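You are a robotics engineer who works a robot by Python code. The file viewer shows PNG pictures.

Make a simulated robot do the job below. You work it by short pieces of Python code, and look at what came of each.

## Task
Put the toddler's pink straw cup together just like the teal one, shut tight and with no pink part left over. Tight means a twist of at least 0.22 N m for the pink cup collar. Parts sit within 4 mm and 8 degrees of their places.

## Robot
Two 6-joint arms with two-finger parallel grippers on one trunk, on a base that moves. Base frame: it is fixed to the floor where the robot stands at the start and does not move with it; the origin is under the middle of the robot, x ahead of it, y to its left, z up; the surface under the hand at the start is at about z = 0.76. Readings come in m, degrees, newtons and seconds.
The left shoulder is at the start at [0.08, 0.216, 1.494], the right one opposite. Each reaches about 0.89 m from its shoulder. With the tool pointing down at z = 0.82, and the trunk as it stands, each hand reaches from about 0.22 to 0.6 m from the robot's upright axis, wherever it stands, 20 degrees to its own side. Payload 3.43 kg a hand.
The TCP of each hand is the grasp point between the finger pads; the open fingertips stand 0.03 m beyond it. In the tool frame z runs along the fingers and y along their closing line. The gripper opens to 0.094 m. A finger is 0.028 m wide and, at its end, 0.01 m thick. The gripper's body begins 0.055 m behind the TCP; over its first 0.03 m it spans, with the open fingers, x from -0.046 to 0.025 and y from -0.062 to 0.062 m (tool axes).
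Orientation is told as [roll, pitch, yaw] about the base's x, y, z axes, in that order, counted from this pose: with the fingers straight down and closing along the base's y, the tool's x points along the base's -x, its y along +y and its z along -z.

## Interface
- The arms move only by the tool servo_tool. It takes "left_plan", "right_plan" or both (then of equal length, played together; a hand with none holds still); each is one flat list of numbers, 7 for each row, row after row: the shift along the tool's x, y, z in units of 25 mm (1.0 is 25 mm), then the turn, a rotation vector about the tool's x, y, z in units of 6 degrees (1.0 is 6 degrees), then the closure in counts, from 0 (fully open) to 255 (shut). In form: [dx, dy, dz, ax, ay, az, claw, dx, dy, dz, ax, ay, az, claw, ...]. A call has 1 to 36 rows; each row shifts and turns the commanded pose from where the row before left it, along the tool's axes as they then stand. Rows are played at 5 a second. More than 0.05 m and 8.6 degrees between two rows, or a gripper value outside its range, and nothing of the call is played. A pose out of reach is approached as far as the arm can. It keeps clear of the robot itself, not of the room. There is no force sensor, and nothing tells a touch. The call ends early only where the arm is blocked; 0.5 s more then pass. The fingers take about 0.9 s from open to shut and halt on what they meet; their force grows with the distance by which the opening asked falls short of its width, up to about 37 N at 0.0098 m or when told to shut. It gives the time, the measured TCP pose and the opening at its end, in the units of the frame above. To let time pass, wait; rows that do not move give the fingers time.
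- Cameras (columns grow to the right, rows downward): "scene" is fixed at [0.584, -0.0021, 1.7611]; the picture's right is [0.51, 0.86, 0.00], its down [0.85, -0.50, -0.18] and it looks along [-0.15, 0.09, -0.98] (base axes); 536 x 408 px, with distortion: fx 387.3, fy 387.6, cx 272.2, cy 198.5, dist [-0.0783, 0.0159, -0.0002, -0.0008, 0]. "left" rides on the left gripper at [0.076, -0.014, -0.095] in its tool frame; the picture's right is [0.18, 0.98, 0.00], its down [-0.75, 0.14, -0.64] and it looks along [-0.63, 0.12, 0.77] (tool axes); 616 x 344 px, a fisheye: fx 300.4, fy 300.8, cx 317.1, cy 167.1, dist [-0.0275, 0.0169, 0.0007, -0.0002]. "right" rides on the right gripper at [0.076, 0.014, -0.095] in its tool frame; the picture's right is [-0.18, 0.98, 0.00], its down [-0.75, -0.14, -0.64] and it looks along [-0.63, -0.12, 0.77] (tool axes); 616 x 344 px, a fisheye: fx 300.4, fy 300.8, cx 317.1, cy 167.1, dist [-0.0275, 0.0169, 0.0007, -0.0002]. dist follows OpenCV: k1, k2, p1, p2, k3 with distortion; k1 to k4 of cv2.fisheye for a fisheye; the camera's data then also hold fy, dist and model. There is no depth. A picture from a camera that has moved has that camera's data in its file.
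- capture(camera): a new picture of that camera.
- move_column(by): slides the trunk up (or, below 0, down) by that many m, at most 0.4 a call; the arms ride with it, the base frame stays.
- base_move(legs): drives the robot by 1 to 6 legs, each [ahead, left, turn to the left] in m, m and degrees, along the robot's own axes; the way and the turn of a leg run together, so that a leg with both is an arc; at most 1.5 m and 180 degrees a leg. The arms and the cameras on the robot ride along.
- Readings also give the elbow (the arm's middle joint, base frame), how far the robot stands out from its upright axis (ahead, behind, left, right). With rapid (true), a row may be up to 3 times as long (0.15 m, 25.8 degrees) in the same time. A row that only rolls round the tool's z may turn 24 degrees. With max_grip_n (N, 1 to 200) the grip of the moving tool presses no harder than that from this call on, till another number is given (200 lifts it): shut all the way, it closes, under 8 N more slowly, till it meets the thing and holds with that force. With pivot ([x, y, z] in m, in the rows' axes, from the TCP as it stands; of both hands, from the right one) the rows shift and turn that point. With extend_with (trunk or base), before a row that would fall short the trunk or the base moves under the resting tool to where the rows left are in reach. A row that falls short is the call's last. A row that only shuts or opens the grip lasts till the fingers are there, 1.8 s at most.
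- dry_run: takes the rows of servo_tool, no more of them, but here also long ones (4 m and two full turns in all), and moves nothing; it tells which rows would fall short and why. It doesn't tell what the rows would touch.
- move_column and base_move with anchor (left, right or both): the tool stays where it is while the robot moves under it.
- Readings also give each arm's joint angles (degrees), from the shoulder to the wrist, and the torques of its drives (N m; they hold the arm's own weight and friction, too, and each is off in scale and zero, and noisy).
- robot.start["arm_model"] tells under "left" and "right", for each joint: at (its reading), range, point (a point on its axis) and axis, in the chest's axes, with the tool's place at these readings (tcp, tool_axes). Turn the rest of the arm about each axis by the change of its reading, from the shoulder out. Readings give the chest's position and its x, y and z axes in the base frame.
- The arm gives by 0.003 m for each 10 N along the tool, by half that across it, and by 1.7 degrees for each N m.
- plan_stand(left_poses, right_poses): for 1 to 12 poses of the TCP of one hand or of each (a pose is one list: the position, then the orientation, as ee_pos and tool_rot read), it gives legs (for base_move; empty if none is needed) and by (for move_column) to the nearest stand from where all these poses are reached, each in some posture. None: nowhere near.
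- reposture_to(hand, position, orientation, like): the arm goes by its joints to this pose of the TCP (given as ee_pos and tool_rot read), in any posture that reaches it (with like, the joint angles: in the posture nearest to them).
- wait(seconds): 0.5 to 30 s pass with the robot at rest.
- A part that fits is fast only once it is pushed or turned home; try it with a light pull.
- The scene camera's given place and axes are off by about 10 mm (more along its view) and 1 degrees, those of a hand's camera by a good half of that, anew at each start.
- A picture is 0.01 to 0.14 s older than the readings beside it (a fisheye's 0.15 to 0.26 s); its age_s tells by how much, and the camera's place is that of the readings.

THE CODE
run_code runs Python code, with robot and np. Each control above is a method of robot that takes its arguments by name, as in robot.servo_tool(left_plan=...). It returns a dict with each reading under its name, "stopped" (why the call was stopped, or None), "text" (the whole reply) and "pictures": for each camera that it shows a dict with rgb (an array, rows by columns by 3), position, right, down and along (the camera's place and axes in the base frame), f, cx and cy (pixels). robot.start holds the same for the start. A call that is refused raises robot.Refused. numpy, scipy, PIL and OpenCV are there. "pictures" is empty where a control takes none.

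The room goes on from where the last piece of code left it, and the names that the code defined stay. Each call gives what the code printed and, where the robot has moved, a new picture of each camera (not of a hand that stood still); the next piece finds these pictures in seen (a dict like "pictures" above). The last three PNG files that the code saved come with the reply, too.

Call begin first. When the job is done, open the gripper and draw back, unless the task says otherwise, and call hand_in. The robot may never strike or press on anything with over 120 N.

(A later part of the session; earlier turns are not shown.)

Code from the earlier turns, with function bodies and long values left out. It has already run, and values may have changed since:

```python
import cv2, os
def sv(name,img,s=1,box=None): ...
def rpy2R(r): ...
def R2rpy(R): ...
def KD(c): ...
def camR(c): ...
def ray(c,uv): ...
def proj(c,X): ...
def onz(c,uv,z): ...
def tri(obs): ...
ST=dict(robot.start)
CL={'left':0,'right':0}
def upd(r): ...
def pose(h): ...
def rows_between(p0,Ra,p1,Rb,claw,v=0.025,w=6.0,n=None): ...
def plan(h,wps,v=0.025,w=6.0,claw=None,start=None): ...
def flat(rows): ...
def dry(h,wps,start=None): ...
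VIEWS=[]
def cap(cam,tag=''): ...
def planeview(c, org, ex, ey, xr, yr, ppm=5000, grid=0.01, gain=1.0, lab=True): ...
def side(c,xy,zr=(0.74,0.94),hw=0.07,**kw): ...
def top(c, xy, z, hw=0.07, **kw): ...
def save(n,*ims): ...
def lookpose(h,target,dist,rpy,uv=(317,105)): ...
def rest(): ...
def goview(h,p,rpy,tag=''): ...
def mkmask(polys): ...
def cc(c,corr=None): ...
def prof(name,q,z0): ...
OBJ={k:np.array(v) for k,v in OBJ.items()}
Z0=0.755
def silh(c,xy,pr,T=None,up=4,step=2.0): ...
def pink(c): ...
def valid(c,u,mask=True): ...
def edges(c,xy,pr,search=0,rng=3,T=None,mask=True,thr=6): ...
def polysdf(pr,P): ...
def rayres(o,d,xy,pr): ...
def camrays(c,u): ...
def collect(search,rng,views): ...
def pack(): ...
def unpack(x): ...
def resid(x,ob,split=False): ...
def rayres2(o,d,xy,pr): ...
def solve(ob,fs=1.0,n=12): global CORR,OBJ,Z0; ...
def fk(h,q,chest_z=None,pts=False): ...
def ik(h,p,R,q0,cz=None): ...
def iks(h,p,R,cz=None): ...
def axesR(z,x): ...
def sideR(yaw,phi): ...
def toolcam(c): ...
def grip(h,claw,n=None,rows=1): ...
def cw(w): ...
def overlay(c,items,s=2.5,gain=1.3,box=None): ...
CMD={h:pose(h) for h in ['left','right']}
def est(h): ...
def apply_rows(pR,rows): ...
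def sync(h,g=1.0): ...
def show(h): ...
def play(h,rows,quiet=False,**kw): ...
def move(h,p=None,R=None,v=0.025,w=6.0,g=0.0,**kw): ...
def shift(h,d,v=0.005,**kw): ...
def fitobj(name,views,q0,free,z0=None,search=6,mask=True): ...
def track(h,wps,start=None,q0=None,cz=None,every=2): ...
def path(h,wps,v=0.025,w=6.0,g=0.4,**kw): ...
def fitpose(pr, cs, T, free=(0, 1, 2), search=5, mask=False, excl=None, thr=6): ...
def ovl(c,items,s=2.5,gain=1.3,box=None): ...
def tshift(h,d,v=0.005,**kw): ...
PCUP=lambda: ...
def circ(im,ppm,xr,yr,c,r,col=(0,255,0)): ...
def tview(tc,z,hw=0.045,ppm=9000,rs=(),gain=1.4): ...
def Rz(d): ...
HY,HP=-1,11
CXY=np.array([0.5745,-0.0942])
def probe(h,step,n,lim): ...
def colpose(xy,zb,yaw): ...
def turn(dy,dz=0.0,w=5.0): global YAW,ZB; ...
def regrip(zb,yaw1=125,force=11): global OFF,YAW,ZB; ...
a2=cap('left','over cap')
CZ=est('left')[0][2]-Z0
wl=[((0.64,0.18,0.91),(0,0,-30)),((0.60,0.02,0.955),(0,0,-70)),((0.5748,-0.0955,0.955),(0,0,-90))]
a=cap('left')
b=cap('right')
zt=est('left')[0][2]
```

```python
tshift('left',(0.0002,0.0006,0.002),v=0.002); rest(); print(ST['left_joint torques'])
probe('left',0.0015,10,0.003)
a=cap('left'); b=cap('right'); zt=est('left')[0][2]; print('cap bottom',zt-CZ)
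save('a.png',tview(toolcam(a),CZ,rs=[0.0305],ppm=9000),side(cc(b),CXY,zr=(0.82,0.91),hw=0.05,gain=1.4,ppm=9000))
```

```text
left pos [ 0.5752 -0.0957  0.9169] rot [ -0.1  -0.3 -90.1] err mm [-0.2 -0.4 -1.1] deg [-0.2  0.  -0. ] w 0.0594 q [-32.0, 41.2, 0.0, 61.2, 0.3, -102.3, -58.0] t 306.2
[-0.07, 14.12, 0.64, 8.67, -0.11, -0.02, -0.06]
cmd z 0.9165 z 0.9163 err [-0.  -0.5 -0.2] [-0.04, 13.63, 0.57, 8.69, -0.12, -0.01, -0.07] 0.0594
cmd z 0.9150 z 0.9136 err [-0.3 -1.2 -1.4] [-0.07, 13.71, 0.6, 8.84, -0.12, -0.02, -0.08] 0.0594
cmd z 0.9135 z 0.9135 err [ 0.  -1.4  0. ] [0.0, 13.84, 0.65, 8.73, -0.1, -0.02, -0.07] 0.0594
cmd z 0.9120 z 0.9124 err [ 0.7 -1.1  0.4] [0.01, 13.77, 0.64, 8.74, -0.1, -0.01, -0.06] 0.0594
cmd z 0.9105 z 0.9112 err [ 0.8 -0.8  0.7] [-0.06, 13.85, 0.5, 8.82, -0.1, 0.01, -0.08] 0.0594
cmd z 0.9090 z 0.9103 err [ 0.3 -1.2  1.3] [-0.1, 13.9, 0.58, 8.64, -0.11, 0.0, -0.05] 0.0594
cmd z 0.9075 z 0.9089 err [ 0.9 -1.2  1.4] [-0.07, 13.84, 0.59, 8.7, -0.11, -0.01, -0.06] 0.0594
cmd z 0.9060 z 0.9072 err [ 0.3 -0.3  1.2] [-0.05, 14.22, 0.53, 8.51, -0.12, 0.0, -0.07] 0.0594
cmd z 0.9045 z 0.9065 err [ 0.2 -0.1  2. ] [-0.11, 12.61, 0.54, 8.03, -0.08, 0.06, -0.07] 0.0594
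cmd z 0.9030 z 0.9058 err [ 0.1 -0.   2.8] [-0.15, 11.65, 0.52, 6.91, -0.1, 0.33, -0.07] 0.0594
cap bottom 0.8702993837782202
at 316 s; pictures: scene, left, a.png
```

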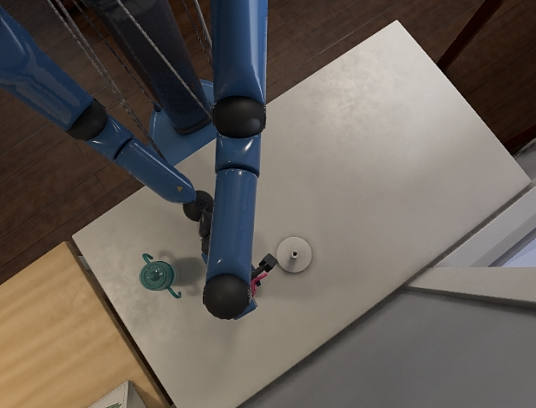

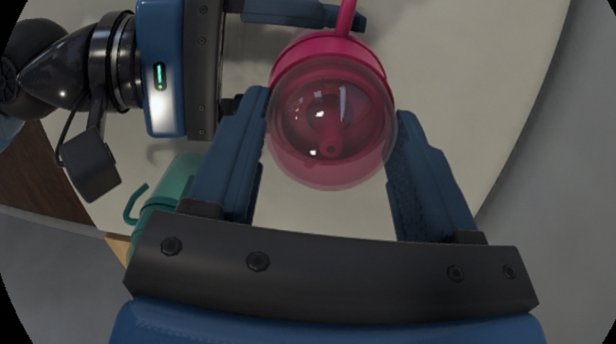

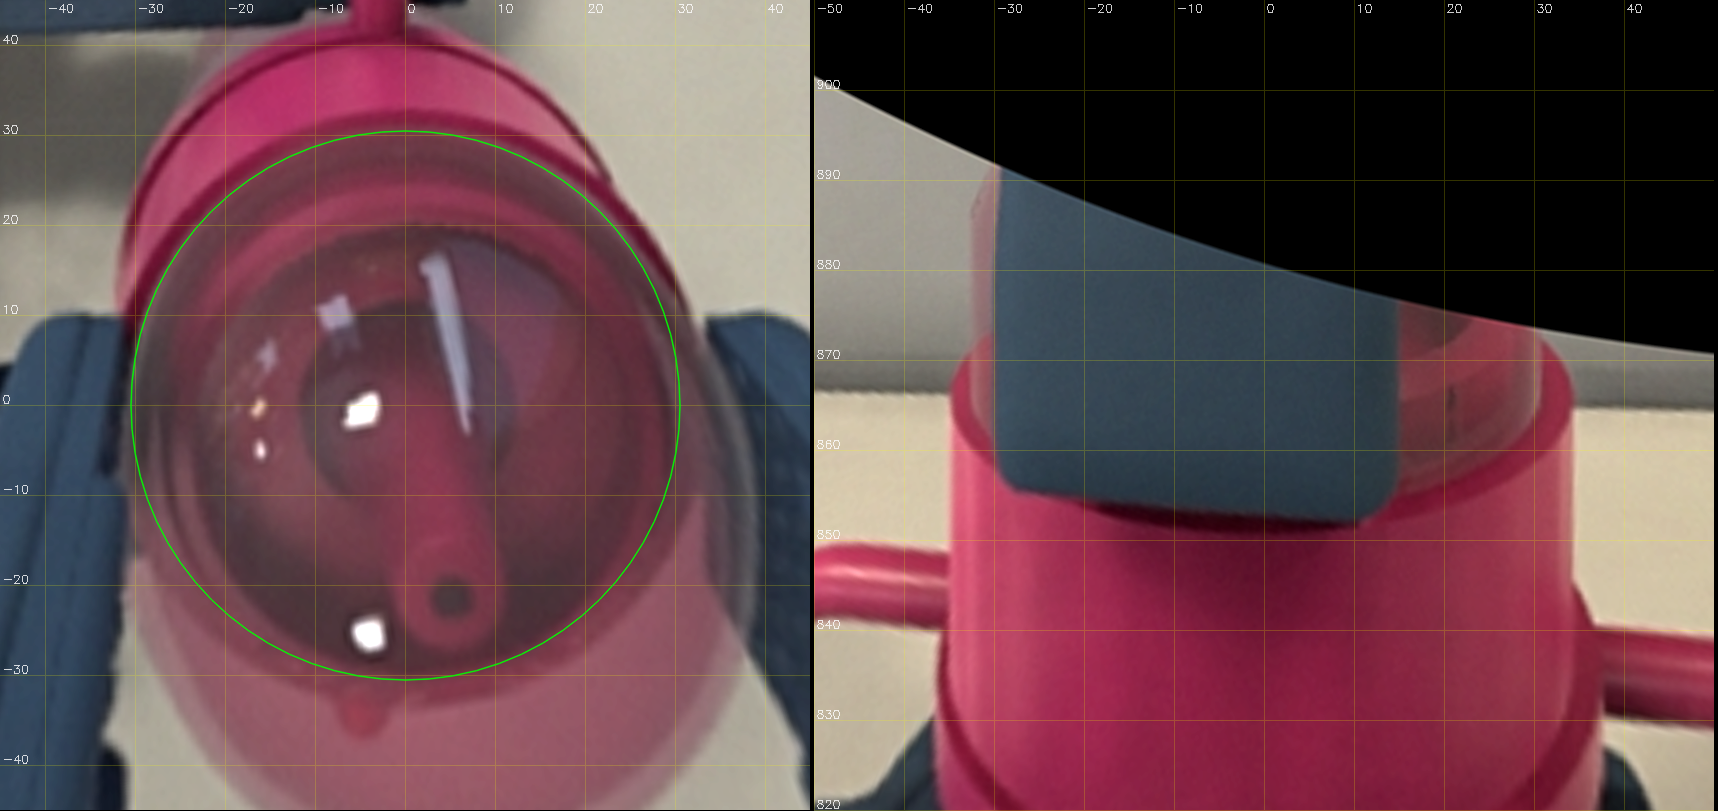

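```python
probe('left',0.0012,4,0.008)
b1=cap('right')
def lift(h,step,n):
    for i in range(n):
        shift(h,(0,0,step),v=0.002,quiet=True); rest()
        e=est(h)[0]-CMD[h][0]
        print('cmd z %.4f z %.4f err'%(CMD[h][0][2],est(h)[0][2]),np.round(e*1000,1),ST[h+'_joint torques'],'R',ST['right_joint torques'],est('right')[0][2].round(4))
lift('left',0.003,2)
lift('left',0.001,4)
b=cap('right')
save('a.png',side(cc(b1),CXY,zr=(0.82,0.91),hw=0.05,gain=1.4,ppm=9000),side(cc(b),CXY,zr=(0.82,0.91),hw=0.05,gain=1.4,ppm=9000))
```

```text
cmd z 0.9018 z 0.9058 err [ 0.2 -0.1  4. ] [-0.09, 10.46, 0.58, 5.59, -0.06, 0.72, -0.07] 0.0594
cmd z 0.9006 z 0.9057 err [ 0.3 -0.3  5.1] [-0.42, 10.01, 0.43, 4.72, -0.07, 0.86, -0.06] 0.0594
cmd z 0.8994 z 0.9058 err [0.4 0.3 6.4] [0.77, 9.26, 0.43, 4.06, -0.29, 0.83, -0.07] 0.0594
cmd z 0.8982 z 0.9058 err [0.2 0.1 7.6] [-0.14, 8.05, 0.61, 3.09, -0.11, 0.63, -0.06] 0.0594
cmd z 0.9012 z 0.9056 err [ 0.1 -0.1  4.5] [0.9, 9.97, 0.52, 4.76, -0.33, -0.02, -0.09] R [1.12, 7.16, 0.49, 7.07, -0.45, -0.52, 0.18] 0.8109
cmd z 0.9042 z 0.9067 err [ 0.3 -0.3  2.5] [1.02, 11.86, 0.54, 6.73, -0.37, -0.48, -0.09] R [1.76, 6.97, 0.67, 6.38, -0.33, -0.7, 0.25] 0.8111
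cmd z 0.9052 z 0.9066 err [ 0.4 -0.2  1.4] [1.52, 13.13, 0.55, 7.92, -0.46, -0.29, -0.09] R [1.83, 6.56, 0.43, 5.8, -0.3, -0.76, 0.26] 0.8112
cmd z 0.9062 z 0.9066 err [ 0.5 -0.2  0.4] [1.38, 13.11, 0.66, 7.99, -0.48, -0.29, -0.13] R [1.9, 6.01, 0.49, 5.59, -0.25, -0.74, 0.26] 0.8112
cmd z 0.9072 z 0.9067 err [ 0.  -0.3 -0.5] [0.71, 13.35, 0.57, 8.14, -0.32, -0.87, -0.09] R [2.11, 6.47, 0.48, 5.91, -0.14, -0.74, 0.22] 0.8116
cmd z 0.9082 z 0.9071 err [ 0.2 -0.5 -1.1] [0.38, 15.31, 0.62, 9.58, -0.26, -0.54, -0.09] R [1.91, 6.17, 0.42, 5.43, -0.12, -0.57, 0.25] 0.812
at 326 s; pictures: scene, a.png
```

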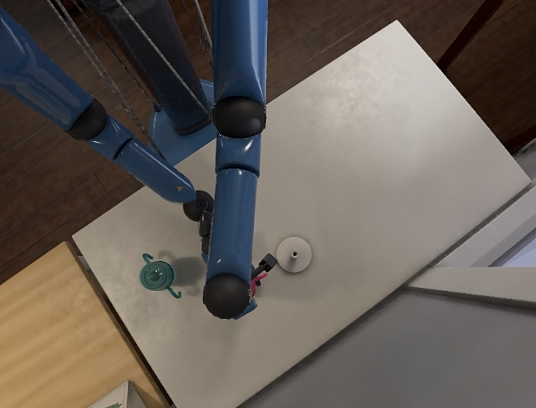

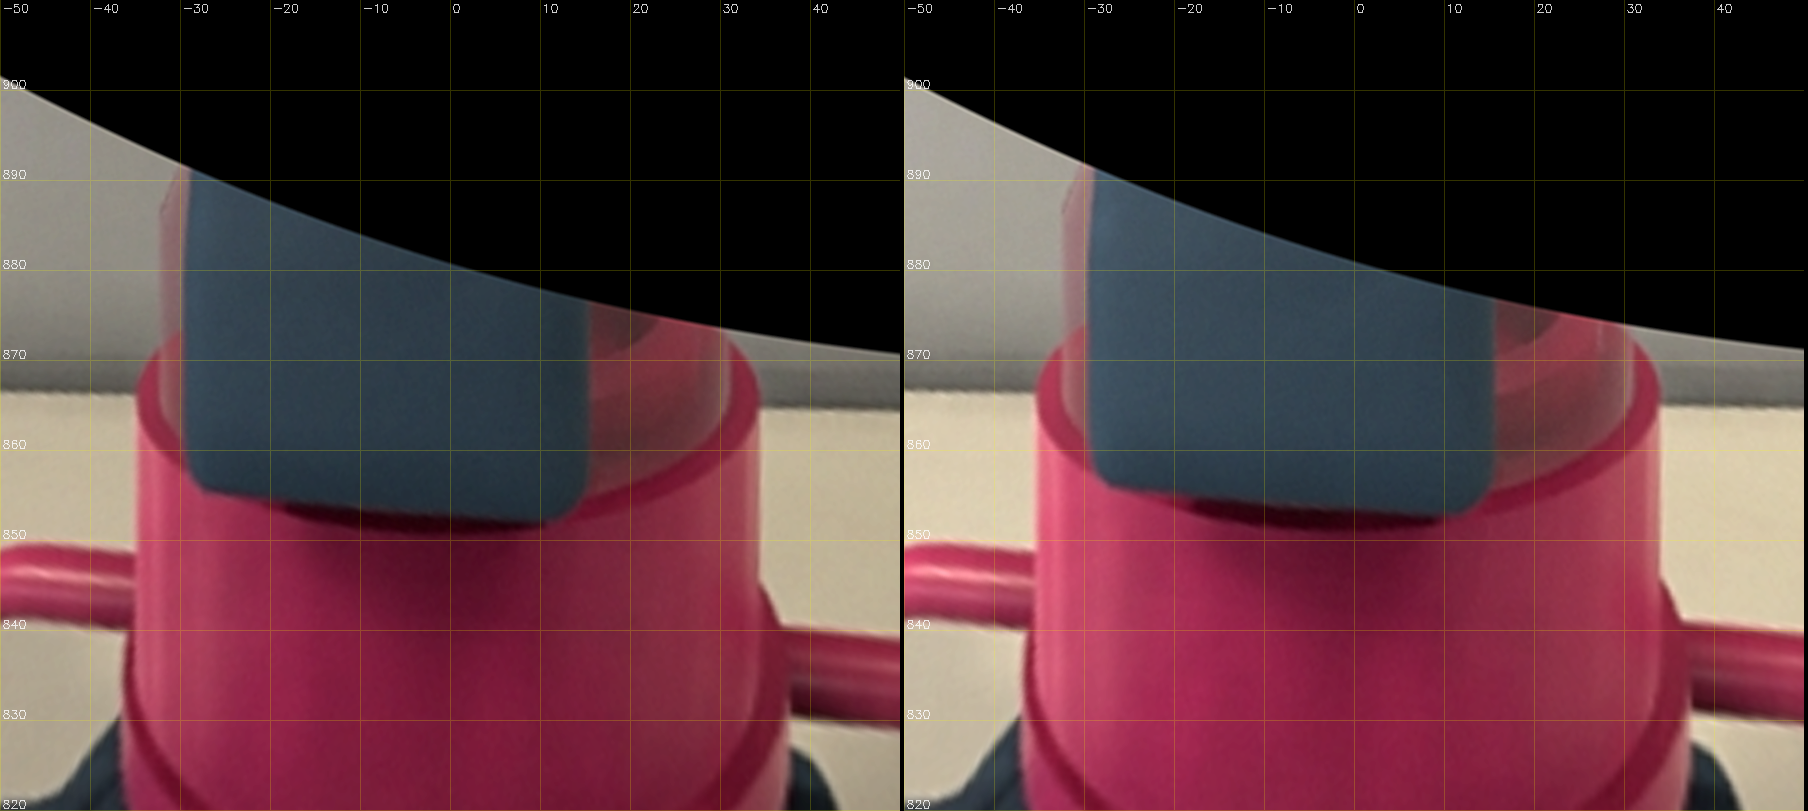

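```python
lift('left',0.001,2)
b=cap('right')
save('a.png',side(cc(b1),CXY,zr=(0.82,0.91),hw=0.05,gain=1.4,ppm=9000),side(cc(b),CXY,zr=(0.82,0.91),hw=0.05,gain=1.4,ppm=9000))
```

```text
cmd z 0.9092 z 0.9076 err [ 1.1 -0.8 -1.6] [0.21, 16.48, 0.61, 10.56, -0.18, -0.44, -0.09] R [1.42, 5.25, 0.34, 4.31, -0.02, -0.38, 0.23] 0.8133
cmd z 0.9102 z 0.9110 err [ 0.3 -0.1  0.8] [0.11, 13.93, 0.66, 7.95, -0.29, -0.09, -0.03] R [0.97, 6.47, 0.54, 5.78, -0.34, -0.43, 0.23] 0.8118
at 328 s; pictures: scene, left, a.png
```

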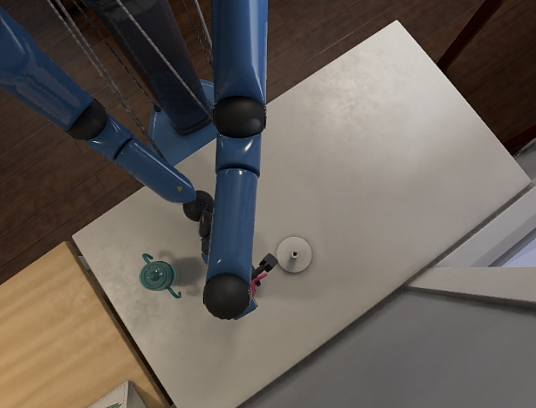

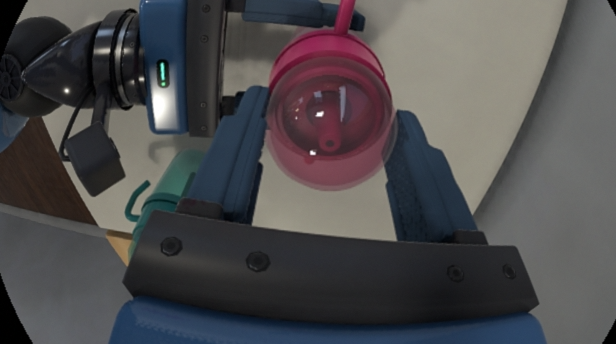

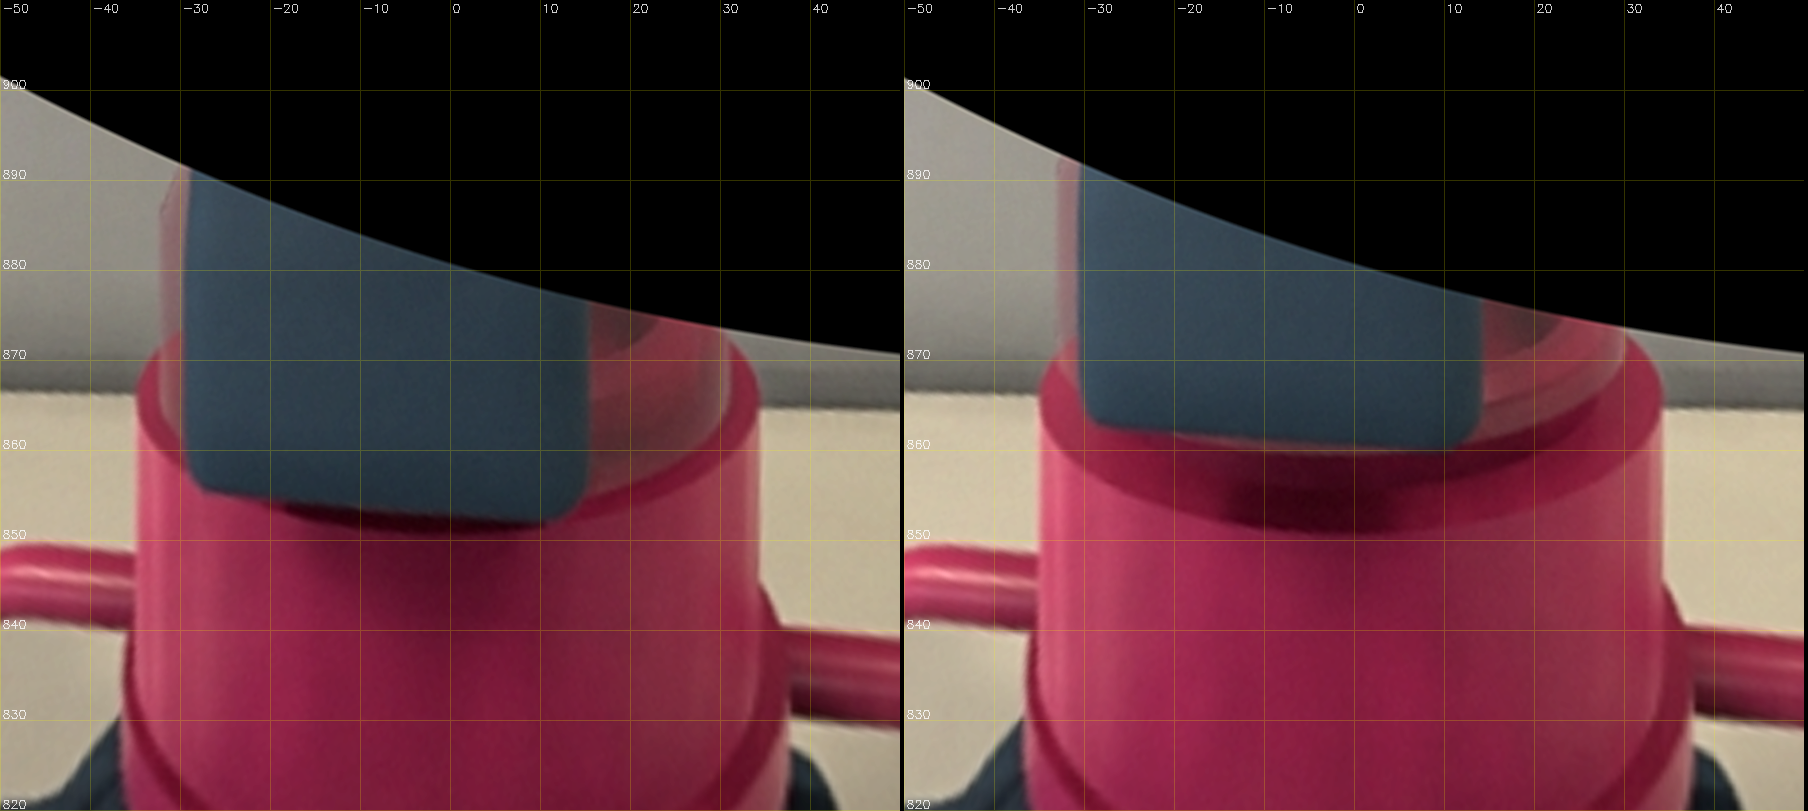

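```python
probe('left',0.0012,10,0.0075)
b1=cap('right')
lift('left',0.003,2)
for i in range(5):
    lift('left',0.0009,1)
    if ST['left_joint torques'][1]>14.7: break
b=cap('right')
save('a.png',side(cc(b1),CXY,zr=(0.82,0.91),hw=0.05,gain=1.4,ppm=9000),side(cc(b),CXY,zr=(0.82,0.91),hw=0.05,gain=1.4,ppm=9000))
```

```text
cmd z 0.9090 z 0.9091 err [0.6 0.  0.1] [0.05, 13.81, 0.71, 8.84, -0.14, -0.04, -0.07] 0.0594
cmd z 0.9078 z 0.9080 err [ 0.4 -0.5  0.2] [-0.17, 13.61, 0.64, 8.83, -0.12, -0.03, -0.07] 0.0594
cmd z 0.9066 z 0.9063 err [ 1.  -0.5 -0.3] [-0.13, 13.88, 0.56, 8.65, -0.12, -0.02, -0.08] 0.0594
cmd z 0.9054 z 0.9059 err [ 1.  -0.5  0.5] [-0.15, 14.14, 0.61, 8.26, -0.17, 0.1, -0.04] 0.0594
cmd z 0.9042 z 0.9061 err [ 1.2 -0.4  1.9] [-0.11, 12.95, 0.59, 7.73, -0.11, 0.27, -0.06] 0.0594
cmd z 0.9030 z 0.9056 err [ 0.8 -0.7  2.6] [-1.19, 12.12, 0.64, 7.05, 0.13, 0.47, -0.05] 0.0594
cmd z 0.9018 z 0.9056 err [ 0.4 -0.8  3.8] [-0.61, 10.26, 0.48, 5.26, -0.03, 0.28, -0.08] 0.0594
cmd z 0.9006 z 0.9049 err [ 0.4 -0.4  4.3] [-0.51, 10.06, 0.64, 4.8, -0.08, 0.83, -0.03] 0.0594
cmd z 0.8994 z 0.9049 err [ 0.2 -0.4  5.5] [-0.38, 9.15, 0.49, 3.89, -0.03, 0.63, -0.08] 0.0594
cmd z 0.8982 z 0.9048 err [ 0.4 -0.6  6.6] [-0.43, 8.63, 0.57, 3.64, -0.03, 1.19, -0.07] 0.0594
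cmd z 0.9012 z 0.9051 err [0.3 0.1 3.9] [-0.49, 10.47, 0.66, 4.97, -0.04, 1.0, -0.08] R [-0.3, 7.52, 0.46, 7.13, -0.69, -0.13, 0.08] 0.8108
cmd z 0.9042 z 0.9054 err [0.6 0.  1.2] [-0.27, 12.53, 0.53, 7.08, -0.07, 0.54, -0.08] R [-0.09, 7.2, 0.58, 6.59, -0.61, -0.13, 0.16] 0.8108
cmd z 0.9051 z 0.9062 err [1.1 0.1 1.1] [-0.19, 12.98, 0.56, 7.68, -0.1, 0.26, -0.09] R [0.28, 7.16, 0.5, 6.21, -0.5, -0.21, 0.13] 0.8115
cmd z 0.9060 z 0.9058 err [-0.2  0.1 -0.2] [-0.16, 13.47, 0.6, 7.68, -0.09, -0.26, -0.07] R [0.62, 7.03, 0.57, 6.17, -0.33, -0.24, 0.15] 0.8117
cmd z 0.9069 z 0.9066 err [ 0.4 -0.7 -0.3] [-0.02, 14.02, 0.69, 8.82, -0.12, 0.0, -0.06] R [0.79, 6.93, 0.51, 6.07, -0.35, -0.23, 0.13] 0.8116
cmd z 0.9078 z 0.9081 err [ 0.3 -0.2  0.3] [-0.25, 13.95, 0.63, 8.67, -0.13, 0.0, -0.06] R [0.77, 6.71, 0.34, 6.02, -0.38, -0.31, 0.15] 0.8116
cmd z 0.9087 z 0.9087 err [ 0.5  0.4 -0. ] [0.04, 14.21, 0.6, 8.41, -0.15, -0.04, -0.09] R [0.73, 6.69, 0.39, 5.95, -0.33, -0.31, 0.15] 0.8116
at 343 s; pictures: scene, a.png
```

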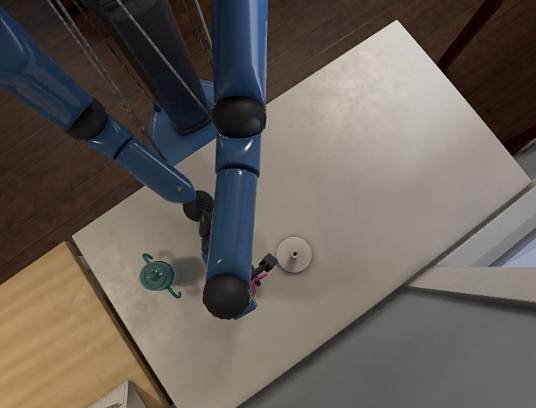

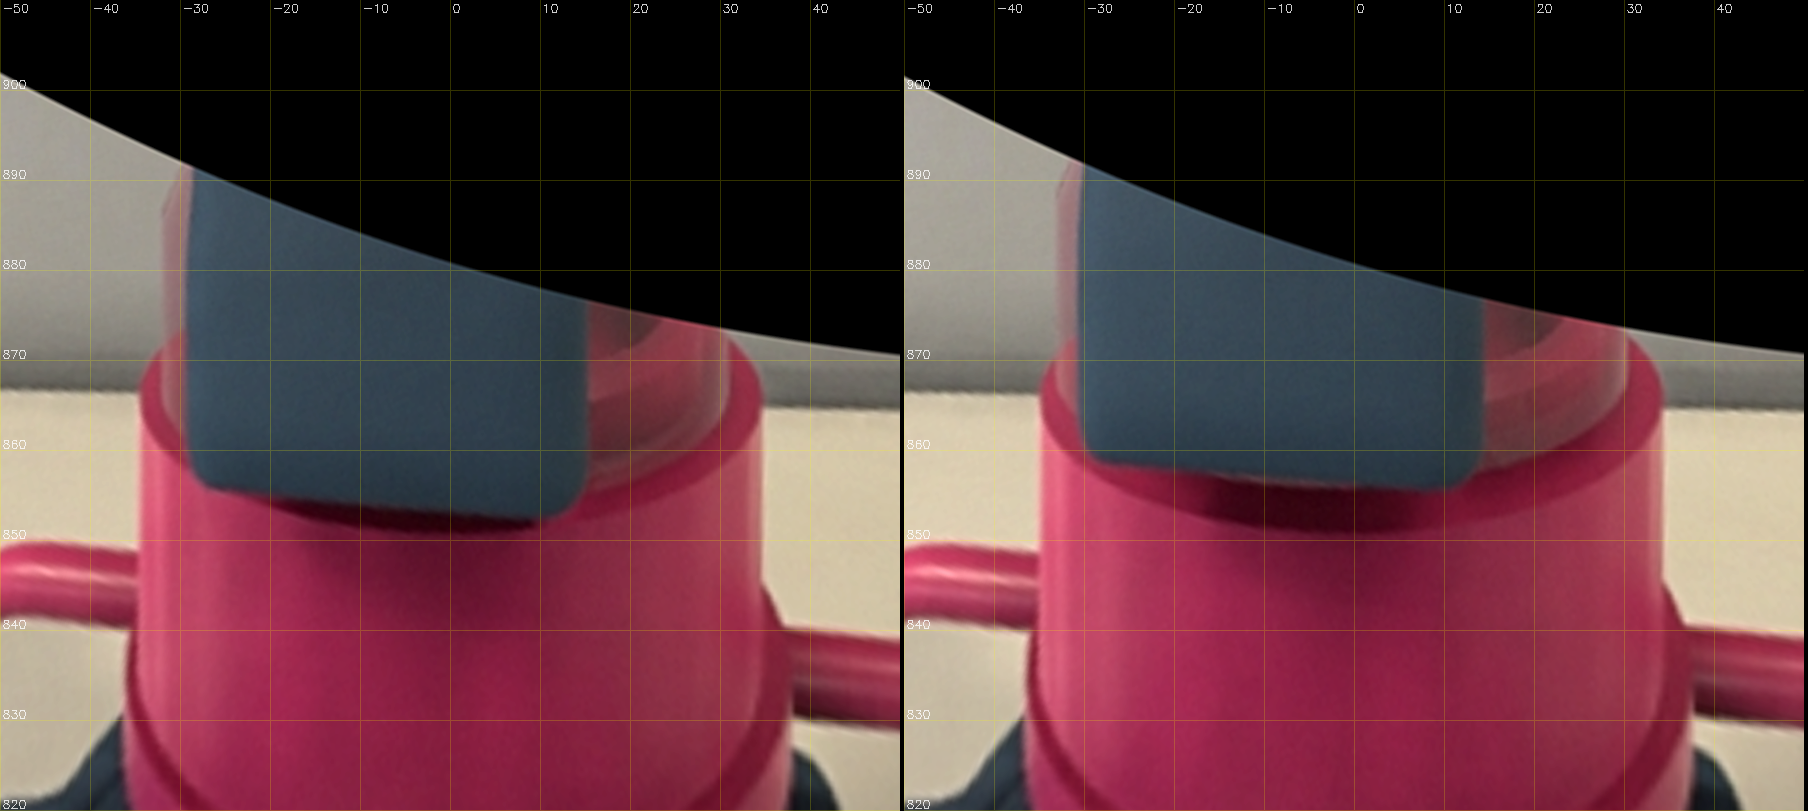

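```python
grip('left',255,35,rows=1)
shift('left',(0,0,0.009),v=0.002); rest()
shift('left',(0,-0.0004,-0.0105),v=0.002); rest(); show('left')
probe('left',0.0015,12,0.0098)
upd(robot.wait(seconds=1.0))
b1=cap('right')
shift('left',(0,0,0.904-CMD['left'][0][2]),v=0.002); rest()
for i in range(7):
    lift('left',0.0008,1)
    if ST['left_joint torques'][1]>14.7 and ST['left_joint torques'][3]>9.1: break
b=cap('right')
save('a.png',side(cc(b1),CXY,zr=(0.82,0.91),hw=0.05,gain=1.4,ppm=9000),side(cc(b),CXY,zr=(0.82,0.91),hw=0.05,gain=1.4,ppm=9000))
```

```text
left pos [ 0.5759 -0.0949  0.908 ] rot [ -0.   -0.2 -90.1] err mm [ 0.5  0.4 -0.7] deg [-0.1  0.   0.1] w 0.0593 q [-32.0, 41.0, 0.0, 59.8, 0.2, -100.8, -58.0] t 343.7
left pos [ 0.576  -0.0964  0.9181] rot [  0.   -0.2 -90.1] err mm [ 0.6 -1.1  0.4] deg [-0.1 -0.   0. ] w 0.0593 q [-32.1, 41.4, 0.0, 60.9, 0.2, -102.2, -58.0] t 345.0
left pos [ 0.5749 -0.0968  0.9074] rot [ -0.   -0.2 -90.1] err mm [-0.5 -1.1  0.2] deg [-0.1 -0.   0. ] w 0.0593 q [-32.2, 41.1, 0.0, 59.6, 0.2, -100.6, -57.9] t 347.1
left pos [ 0.5748 -0.0968  0.9076] rot [ -0.   -0.2 -90.1] err mm [-0.6 -1.1  0.4] deg [-0.1  0.   0. ] w 0.0593 q [-32.2, 41.1, 0.0, 59.6, 0.2, -100.7, -57.9] t 347.6
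cmd z 0.9057 z 0.9066 err [-0.2 -0.3  0.9] [-0.12, 13.37, 0.65, 8.55, -0.13, -0.05, -0.05] 0.0593
cmd z 0.9042 z 0.9066 err [-0.3 -0.1  2.4] [-0.2, 12.56, 0.48, 7.46, -0.08, 0.03, -0.06] 0.0593
cmd z 0.9027 z 0.9063 err [-0.3 -0.2  3.6] [-0.13, 11.28, 0.51, 6.38, -0.11, 0.49, -0.04] 0.0593
cmd z 0.9012 z 0.9060 err [-0.6 -0.1  4.8] [-1.13, 9.78, 0.52, 5.17, 0.25, 0.72, -0.1] 0.0593
cmd z 0.8997 z 0.9056 err [-1.1 -0.2  5.9] [-0.45, 8.73, 0.57, 3.63, -0.05, 0.47, -0.05] 0.0593
cmd z 0.8982 z 0.9054 err [-0.7 -0.6  7.2] [-0.37, 7.81, 0.49, 2.85, -0.04, 1.26, -0.08] 0.0593
cmd z 0.8967 z 0.9051 err [-0.8 -0.8  8.4] [-0.49, 6.65, 0.68, 1.18, 0.03, 1.46, -0.09] 0.0593
cmd z 0.8952 z 0.9054 err [-0.9 -1.1 10.2] [-0.63, 5.84, 0.61, 0.73, -0.01, 1.87, -0.04] 0.0593
left pos [ 0.5755 -0.0963  0.9064] rot [  0.   -0.3 -90.1] err mm [ 0.1 -0.6  2.4] deg [-0.2 -0.1  0. ] w 0.0593 q [-32.0, 41.2, 0.0, 59.2, 0.3, -100.3, -58.0] t 356.8
cmd z 0.9048 z 0.9068 err [ 0.4 -0.6  2. ] [0.86, 12.39, 0.52, 7.02, -0.37, 0.44, -0.09] R [0.56, 6.94, 0.6, 6.3, -0.52, -0.3, 0.2] 0.8118
cmd z 0.9056 z 0.9068 err [ 0.1 -0.8  1.2] [0.35, 12.82, 0.56, 7.35, -0.21, 0.09, -0.09] R [0.71, 6.86, 0.61, 6.36, -0.47, -0.37, 0.17] 0.8116
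cmd z 0.9064 z 0.9064 err [-0.5 -0.7  0. ] [0.13, 13.83, 0.6, 7.93, -0.13, 0.03, -0.1] R [0.86, 7.03, 0.49, 5.9, -0.48, -0.38, 0.15] 0.8112
cmd z 0.9072 z 0.9059 err [-0.3 -0.3 -1.3] [0.79, 14.6, 0.55, 9.22, -0.26, -0.25, -0.08] R [1.61, 6.52, 0.44, 5.45, -0.25, -0.67, 0.16] 0.8112
cmd z 0.9080 z 0.9066 err [ 0.1 -0.7 -1.4] [0.43, 15.82, 0.53, 10.06, -0.27, -0.21, -0.08] R [1.44, 5.66, 0.53, 5.11, -0.18, -0.45, 0.22] 0.8117
at 362 s; pictures: scene, a.png
```

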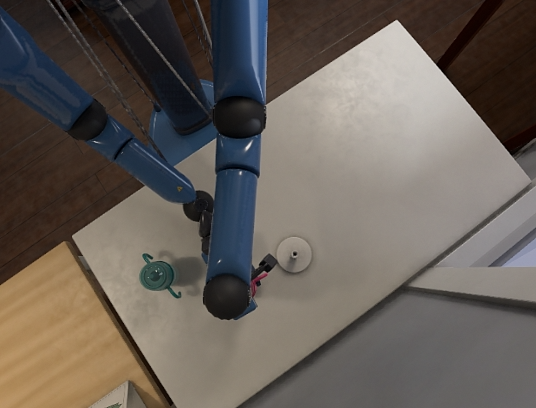

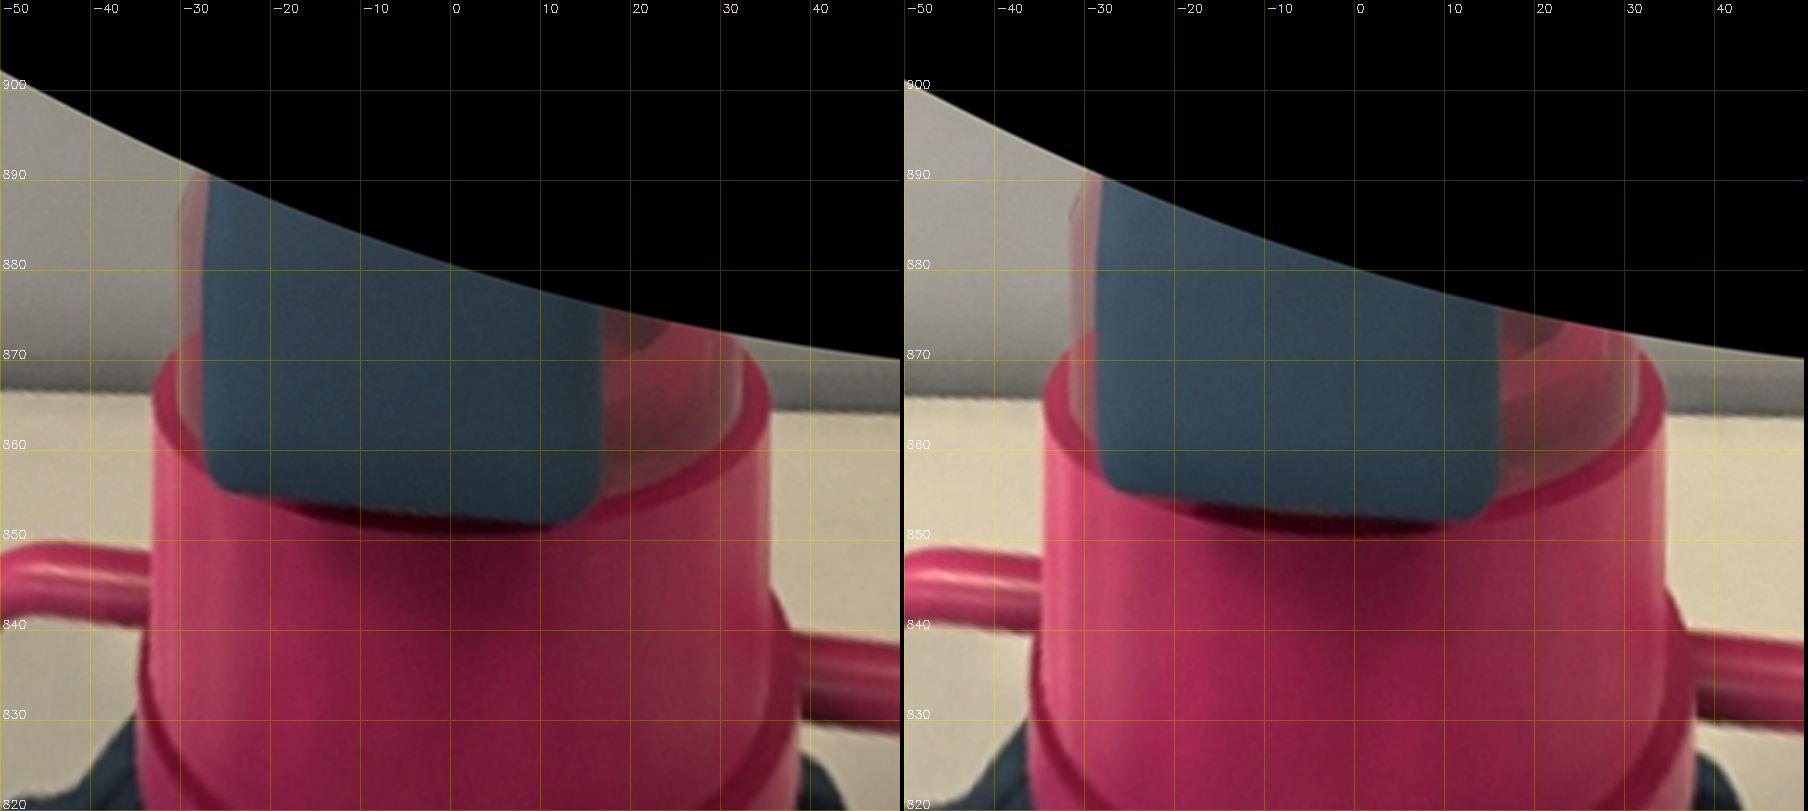

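```python
shift('left',(0,0,0.9048-CMD['left'][0][2]),v=0.0015); rest(); print(ST['left_joint torques'])
grip('left',cw(0.08),rows=2); rest()
shift('left',(0,0,0.055),v=0.01); sync('left',0.6); CL['left']=0
wl=[((0.59,-0.02,0.975),(0,-10,-90)),((0.60,0.10,0.96),(0,-35,-85)),((0.62,0.14,0.93),(0,-42,-85))]
track('left',wl,every=4)
r=dry('left',wl,start=CMD['left'])
RH2=sideR(3,HP); T2=np.array([0.708,-0.042])
wr=[(CMD['right'][0]+(0,0,0.015),None),(np.r_[0.66,-0.08,0.824]-0.015*RH2[:,2],RH2),(np.r_[T2,0.824]-0.015*RH2[:,2],RH2),(np.r_[T2,0.809]-0.015*RH2[:,2],RH2)]
track('right',wr); dry('right',wr,start=CMD['right'])
```

```text
left pos [ 0.5753 -0.0963  0.9052] rot [ -0.   -0.2 -90.1] err mm [-0.1 -0.6  0.4] deg [-0.1  0.   0.1] w 0.0593 q [-32.1, 41.3, 0.0, 59.0, 0.2, -100.3, -57.9] t 362.6
[0.26, 12.75, 0.61, 8.39, -0.2, 0.36, -0.08]
left pos [ 0.5752 -0.0963  0.9038] rot [  0.   -0.2 -90.1] err mm [-0.2 -0.6 -1. ] deg [-0.1 -0.   0.1] w 0.0802 q [-32.1, 41.2, 0.0, 58.8, 0.2, -100.0, -57.9] t 364.1
left pos [ 0.5754 -0.0964  0.9604] rot [  0.1  -0.2 -90.1] err mm [ 0.  -0.7  0.6] deg [-0.1 -0.1  0. ] w 0.0802 q [-32.1, 42.7, 0.0, 66.3, 0.2, -108.8, -57.9] t 366.2
0 [ 0.579 -0.077  0.964] [ -30   41    0   70    2 -110  -60] 0.0
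4 [0.592 0.004 0.972] [ -17   34    0   82   15 -111  -66] 0.0
8 [0.6  0.1  0.96] [   0   28    0   85   37 -106  -72] 0.0
11 [0.62 0.14 0.93] [   7   30    0   73   43 -101  -82] 0.0
every row is in reach
0 [ 0.56  -0.095  0.827] [-24  -5   0  82 -91 -24 -83] 0.0
2 [ 0.603 -0.088  0.827] [-21   1   0  75 -95 -20 -81] 0.0
4 [ 0.645 -0.081  0.827] [ -19    8    0   66 -103  -16  -73] 0.0
6 [ 0.677 -0.055  0.827] [ -21   16    0   56 -110  -18  -66] 0.0
8 [ 0.693 -0.043  0.812] [ -21   22    0   43 -124  -22  -50] 0.0
every row is in reach
at 366 s; pictures: scene, left
```

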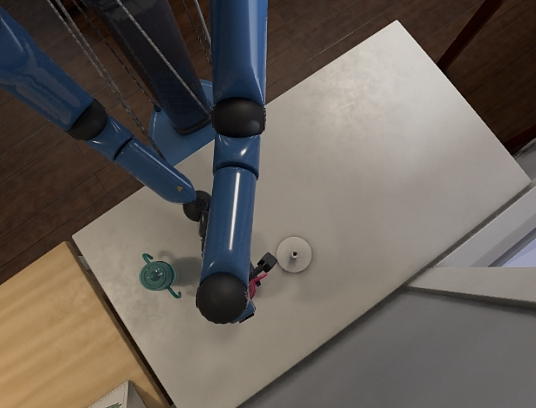

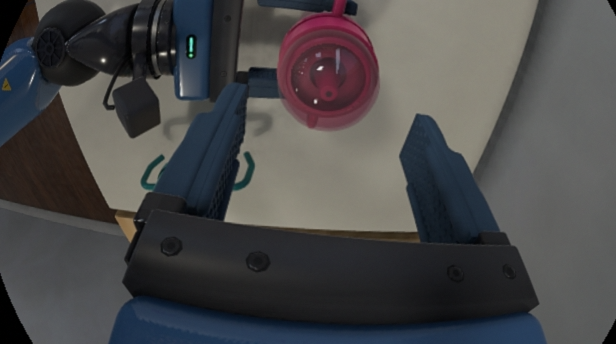

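```python
path('left',wl); rest(); a0=cap('left','done1')
zr=est('right')[0][2]; print('right z',zr,CMD['right'][0])
path('right',wr[:1],v=0.005,g=0); path('right',wr[1:3],v=0.012,w=2,g=0)
move('right',np.r_[T2,0.8125]-0.015*RH2[:,2],RH2,v=0.004); rest(); print(ST['right_joint torques'])
probe('right',0.001,6,0.0012)
a=cap('left','done2'); b=cap('right')
save('a.png',side(cc(a0),(0.5745,-0.0955),zr=(0.75,0.92),hw=0.06,gain=1.4),side(cc(a),T2,zr=(0.75,0.92),hw=0.06,gain=1.4))
```

```text
left pos [0.6196 0.1412 0.9315] rot [ -0.3 -41.6 -84.9] err mm [-0.4  1.2  1.5] deg [ 0.4  0.3 -0.1] w 0.0941 q [6.6, 30.4, 0.0, 73.6, 42.7, -101.7, -81.7] t 369.0
right z 0.8112550403657897 [ 0.56   -0.0948  0.8119]
right pos [ 0.5596 -0.0945  0.8267] rot [  0.4  78.7 179.3] err mm [-0.4  0.3 -0.2] deg [-0.   0.1 -0.1] w 0.064 q [-24.1, -5.1, 0.0, 82.3, -90.7, -24.7, -84.0] t 370.6
right pos [ 0.693  -0.0424  0.8274] rot [  -0.1   79.  -177.1] err mm [-0.3  0.4  0.5] deg [ 0.  0. -0.] w 0.064 q [-21.6, 19.7, 0.0, 50.5, -113.2, -19.9, -61.8] t 374.0
right pos [ 0.6944 -0.0428  0.8145] rot [  -0.4   79.  -177.5] err mm [ 1.1  0.  -0.8] deg [ 0.1  0.  -0.1] w 0.064 q [-21.5, 21.5, 0.0, 45.1, -121.8, -21.6, -52.5] t 374.8
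[0.7, 14.64, 0.46, 6.71, -0.39, -0.99, 0.17]
cmd z 0.8144 z 0.8136 err [ 0.7  0.2 -0.8] [0.72, 15.35, 0.55, 6.7, -0.37, -1.02, 0.16] 0.064
cmd z 0.8134 z 0.8126 err [ 0.5 -0.1 -0.8] [0.84, 15.59, 0.46, 6.6, -0.3, -0.98, 0.12] 0.064
cmd z 0.8124 z 0.8114 err [ 0.1 -0.1 -1. ] [1.06, 14.47, 0.53, 6.27, -0.44, -1.01, 0.21] 0.064
cmd z 0.8114 z 0.8116 err [0.5 0.1 0.2] [1.0, 13.75, 0.38, 5.34, -0.32, -0.74, 0.24] 0.064
cmd z 0.8104 z 0.8116 err [0.6 0.2 1.2] [0.82, 12.76, 0.61, 4.51, -0.11, -0.4, 0.24] 0.064
at 380 s; pictures: scene, right, left, a.png
```

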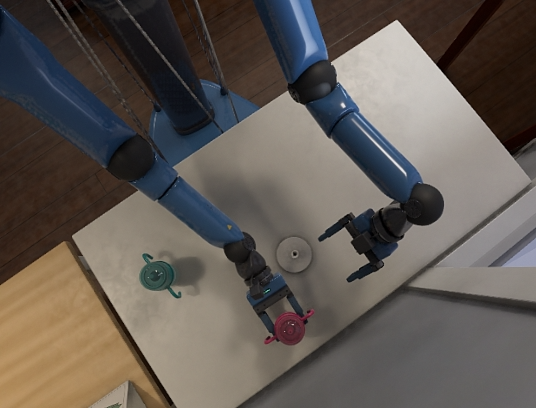

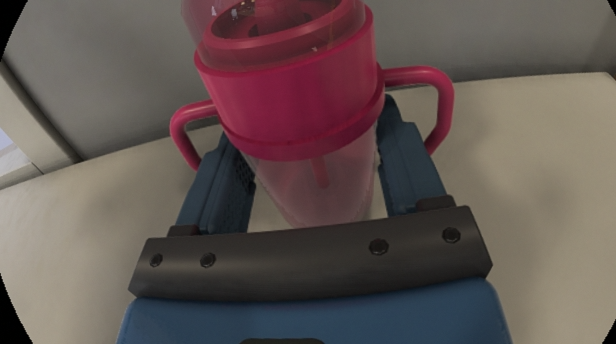

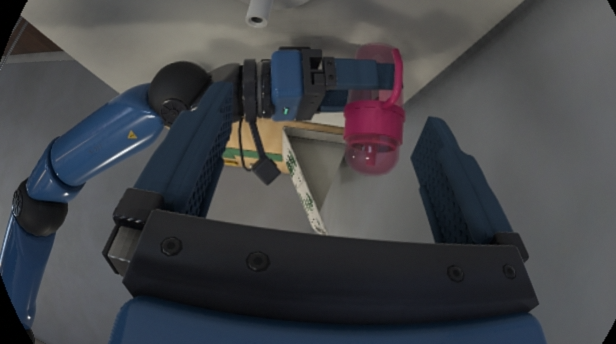

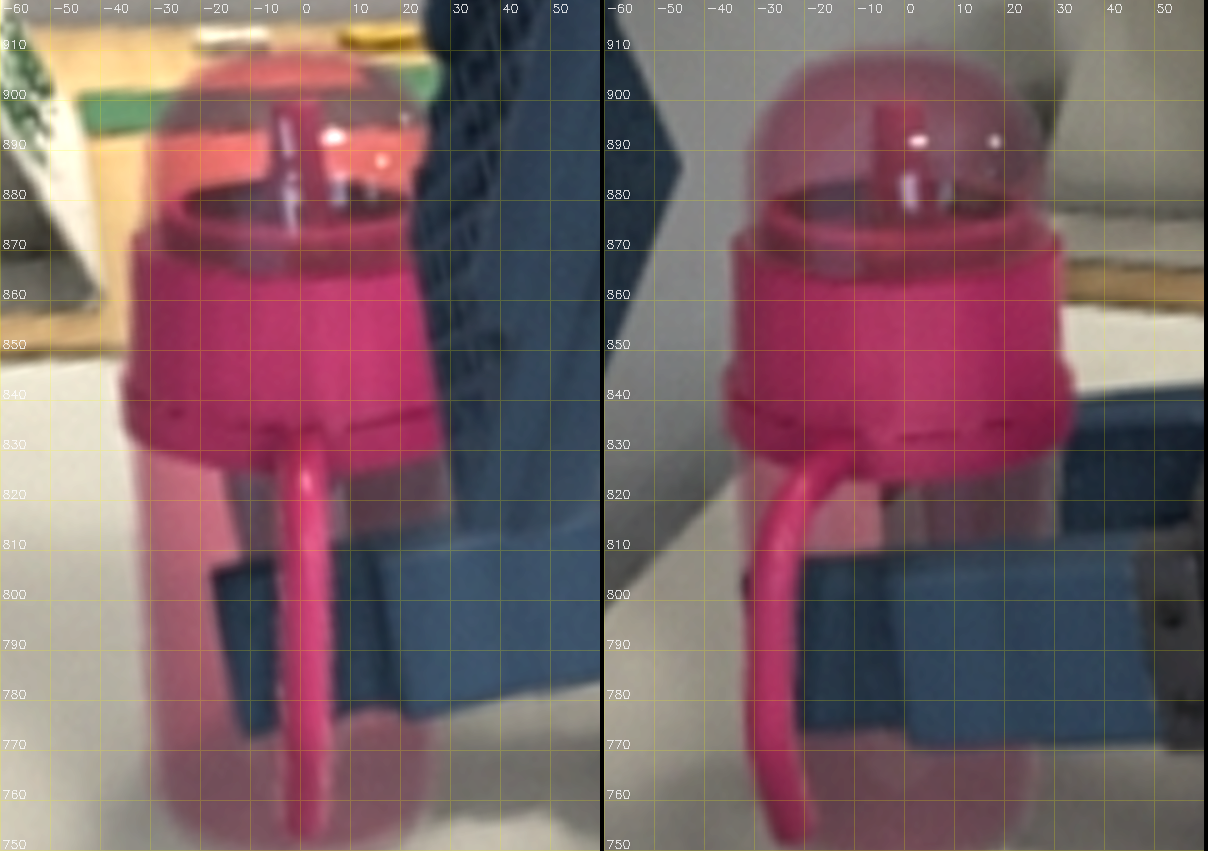

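```python
shift('right',(0,0,0.0012),v=0.002)
grip('right',cw(0.075),rows=2); rest()
tshift('right',(0,0,-0.075),v=0.006)
grip('right',0,rows=1)
wr=[((0.58,-0.06,0.87),None),((0.54,-0.07,0.95),sideR(0,20))]
dry('right',wr,start=CMD['right'])
path('right',wr,v=0.015)
path('left',[((0.645,0.09,0.90),(0,-45,-62))],v=0.015); rest()
a=cap('left','final'); s_=cap('scene','final')
save('a.png',side(cc(a),T2,zr=(0.75,0.92),hw=0.075,gain=1.4),side(cc(VIEWS[5]),(0.453,-0.252),zr=(0.75,0.92),hw=0.075,gain=1.4))
save('b.png',cv2.resize(VIEWS[0]['rgb'][150:380,110:440],None,fx=2.5,fy=2.5,interpolation=cv2.INTER_CUBIC),cv2.resize(s_['rgb'][150:380,110:440],None,fx=2.5,fy=2.5,interpolation=cv2.INTER_CUBIC))
```

```text
right pos [ 0.6935 -0.0426  0.8119] rot [   0.1   79.  -177. ] err mm [0.2 0.1 0.4] deg [-0.  -0.  -0.1] w 0.064 q [-21.5, 21.8, 0.0, 43.9, -123.9, -22.1, -50.4] t 380.5
right pos [ 0.6933 -0.043   0.8107] rot [   0.1   79.  -176.9] err mm [ 0.  -0.2 -0.8] deg [-0. -0. -0.] w 0.0747 q [-21.5, 21.9, 0.0, 43.6, -124.3, -22.2, -50.0] t 381.4
right pos [ 0.619  -0.0467  0.8256] rot [   0.1   79.  -177. ] err mm [-0.8 -0.1 -0.3] deg [-0.  -0.  -0.1] w 0.0747 q [-25.1, 6.3, 0.0, 68.9, -97.5, -21.9, -77.5] t 384.9
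right pos [ 0.6193 -0.0462  0.8265] rot [   0.3   79.  -176.7] err mm [-0.5  0.4  0.6] deg [-0.1 -0.  -0.1] w 0.0938 q [-25.1, 6.3, 0.0, 69.0, -97.2, -21.9, -77.9] t 385.7
every row is in reach
right pos [ 0.5388 -0.0704  0.9506] rot [   0.2   69.8 -179.8] err mm [-1.2 -0.4  0.6] deg [-0.1  0.2  0. ] w 0.0938 q [-28.5, -7.8, 0.0, 113.0, -39.2, -45.2, -139.5] t 388.3
left pos [0.645  0.0908 0.9006] rot [ -0.2 -44.8 -61.7] err mm [0.  0.8 0.6] deg [0.1 0.2 0.1] w 0.0941 q [0.4, 23.5, 0.0, 77.7, 39.5, -79.5, -62.0] t 389.8
at 390 s; pictures: scene, right, left, a.png, b.png
```

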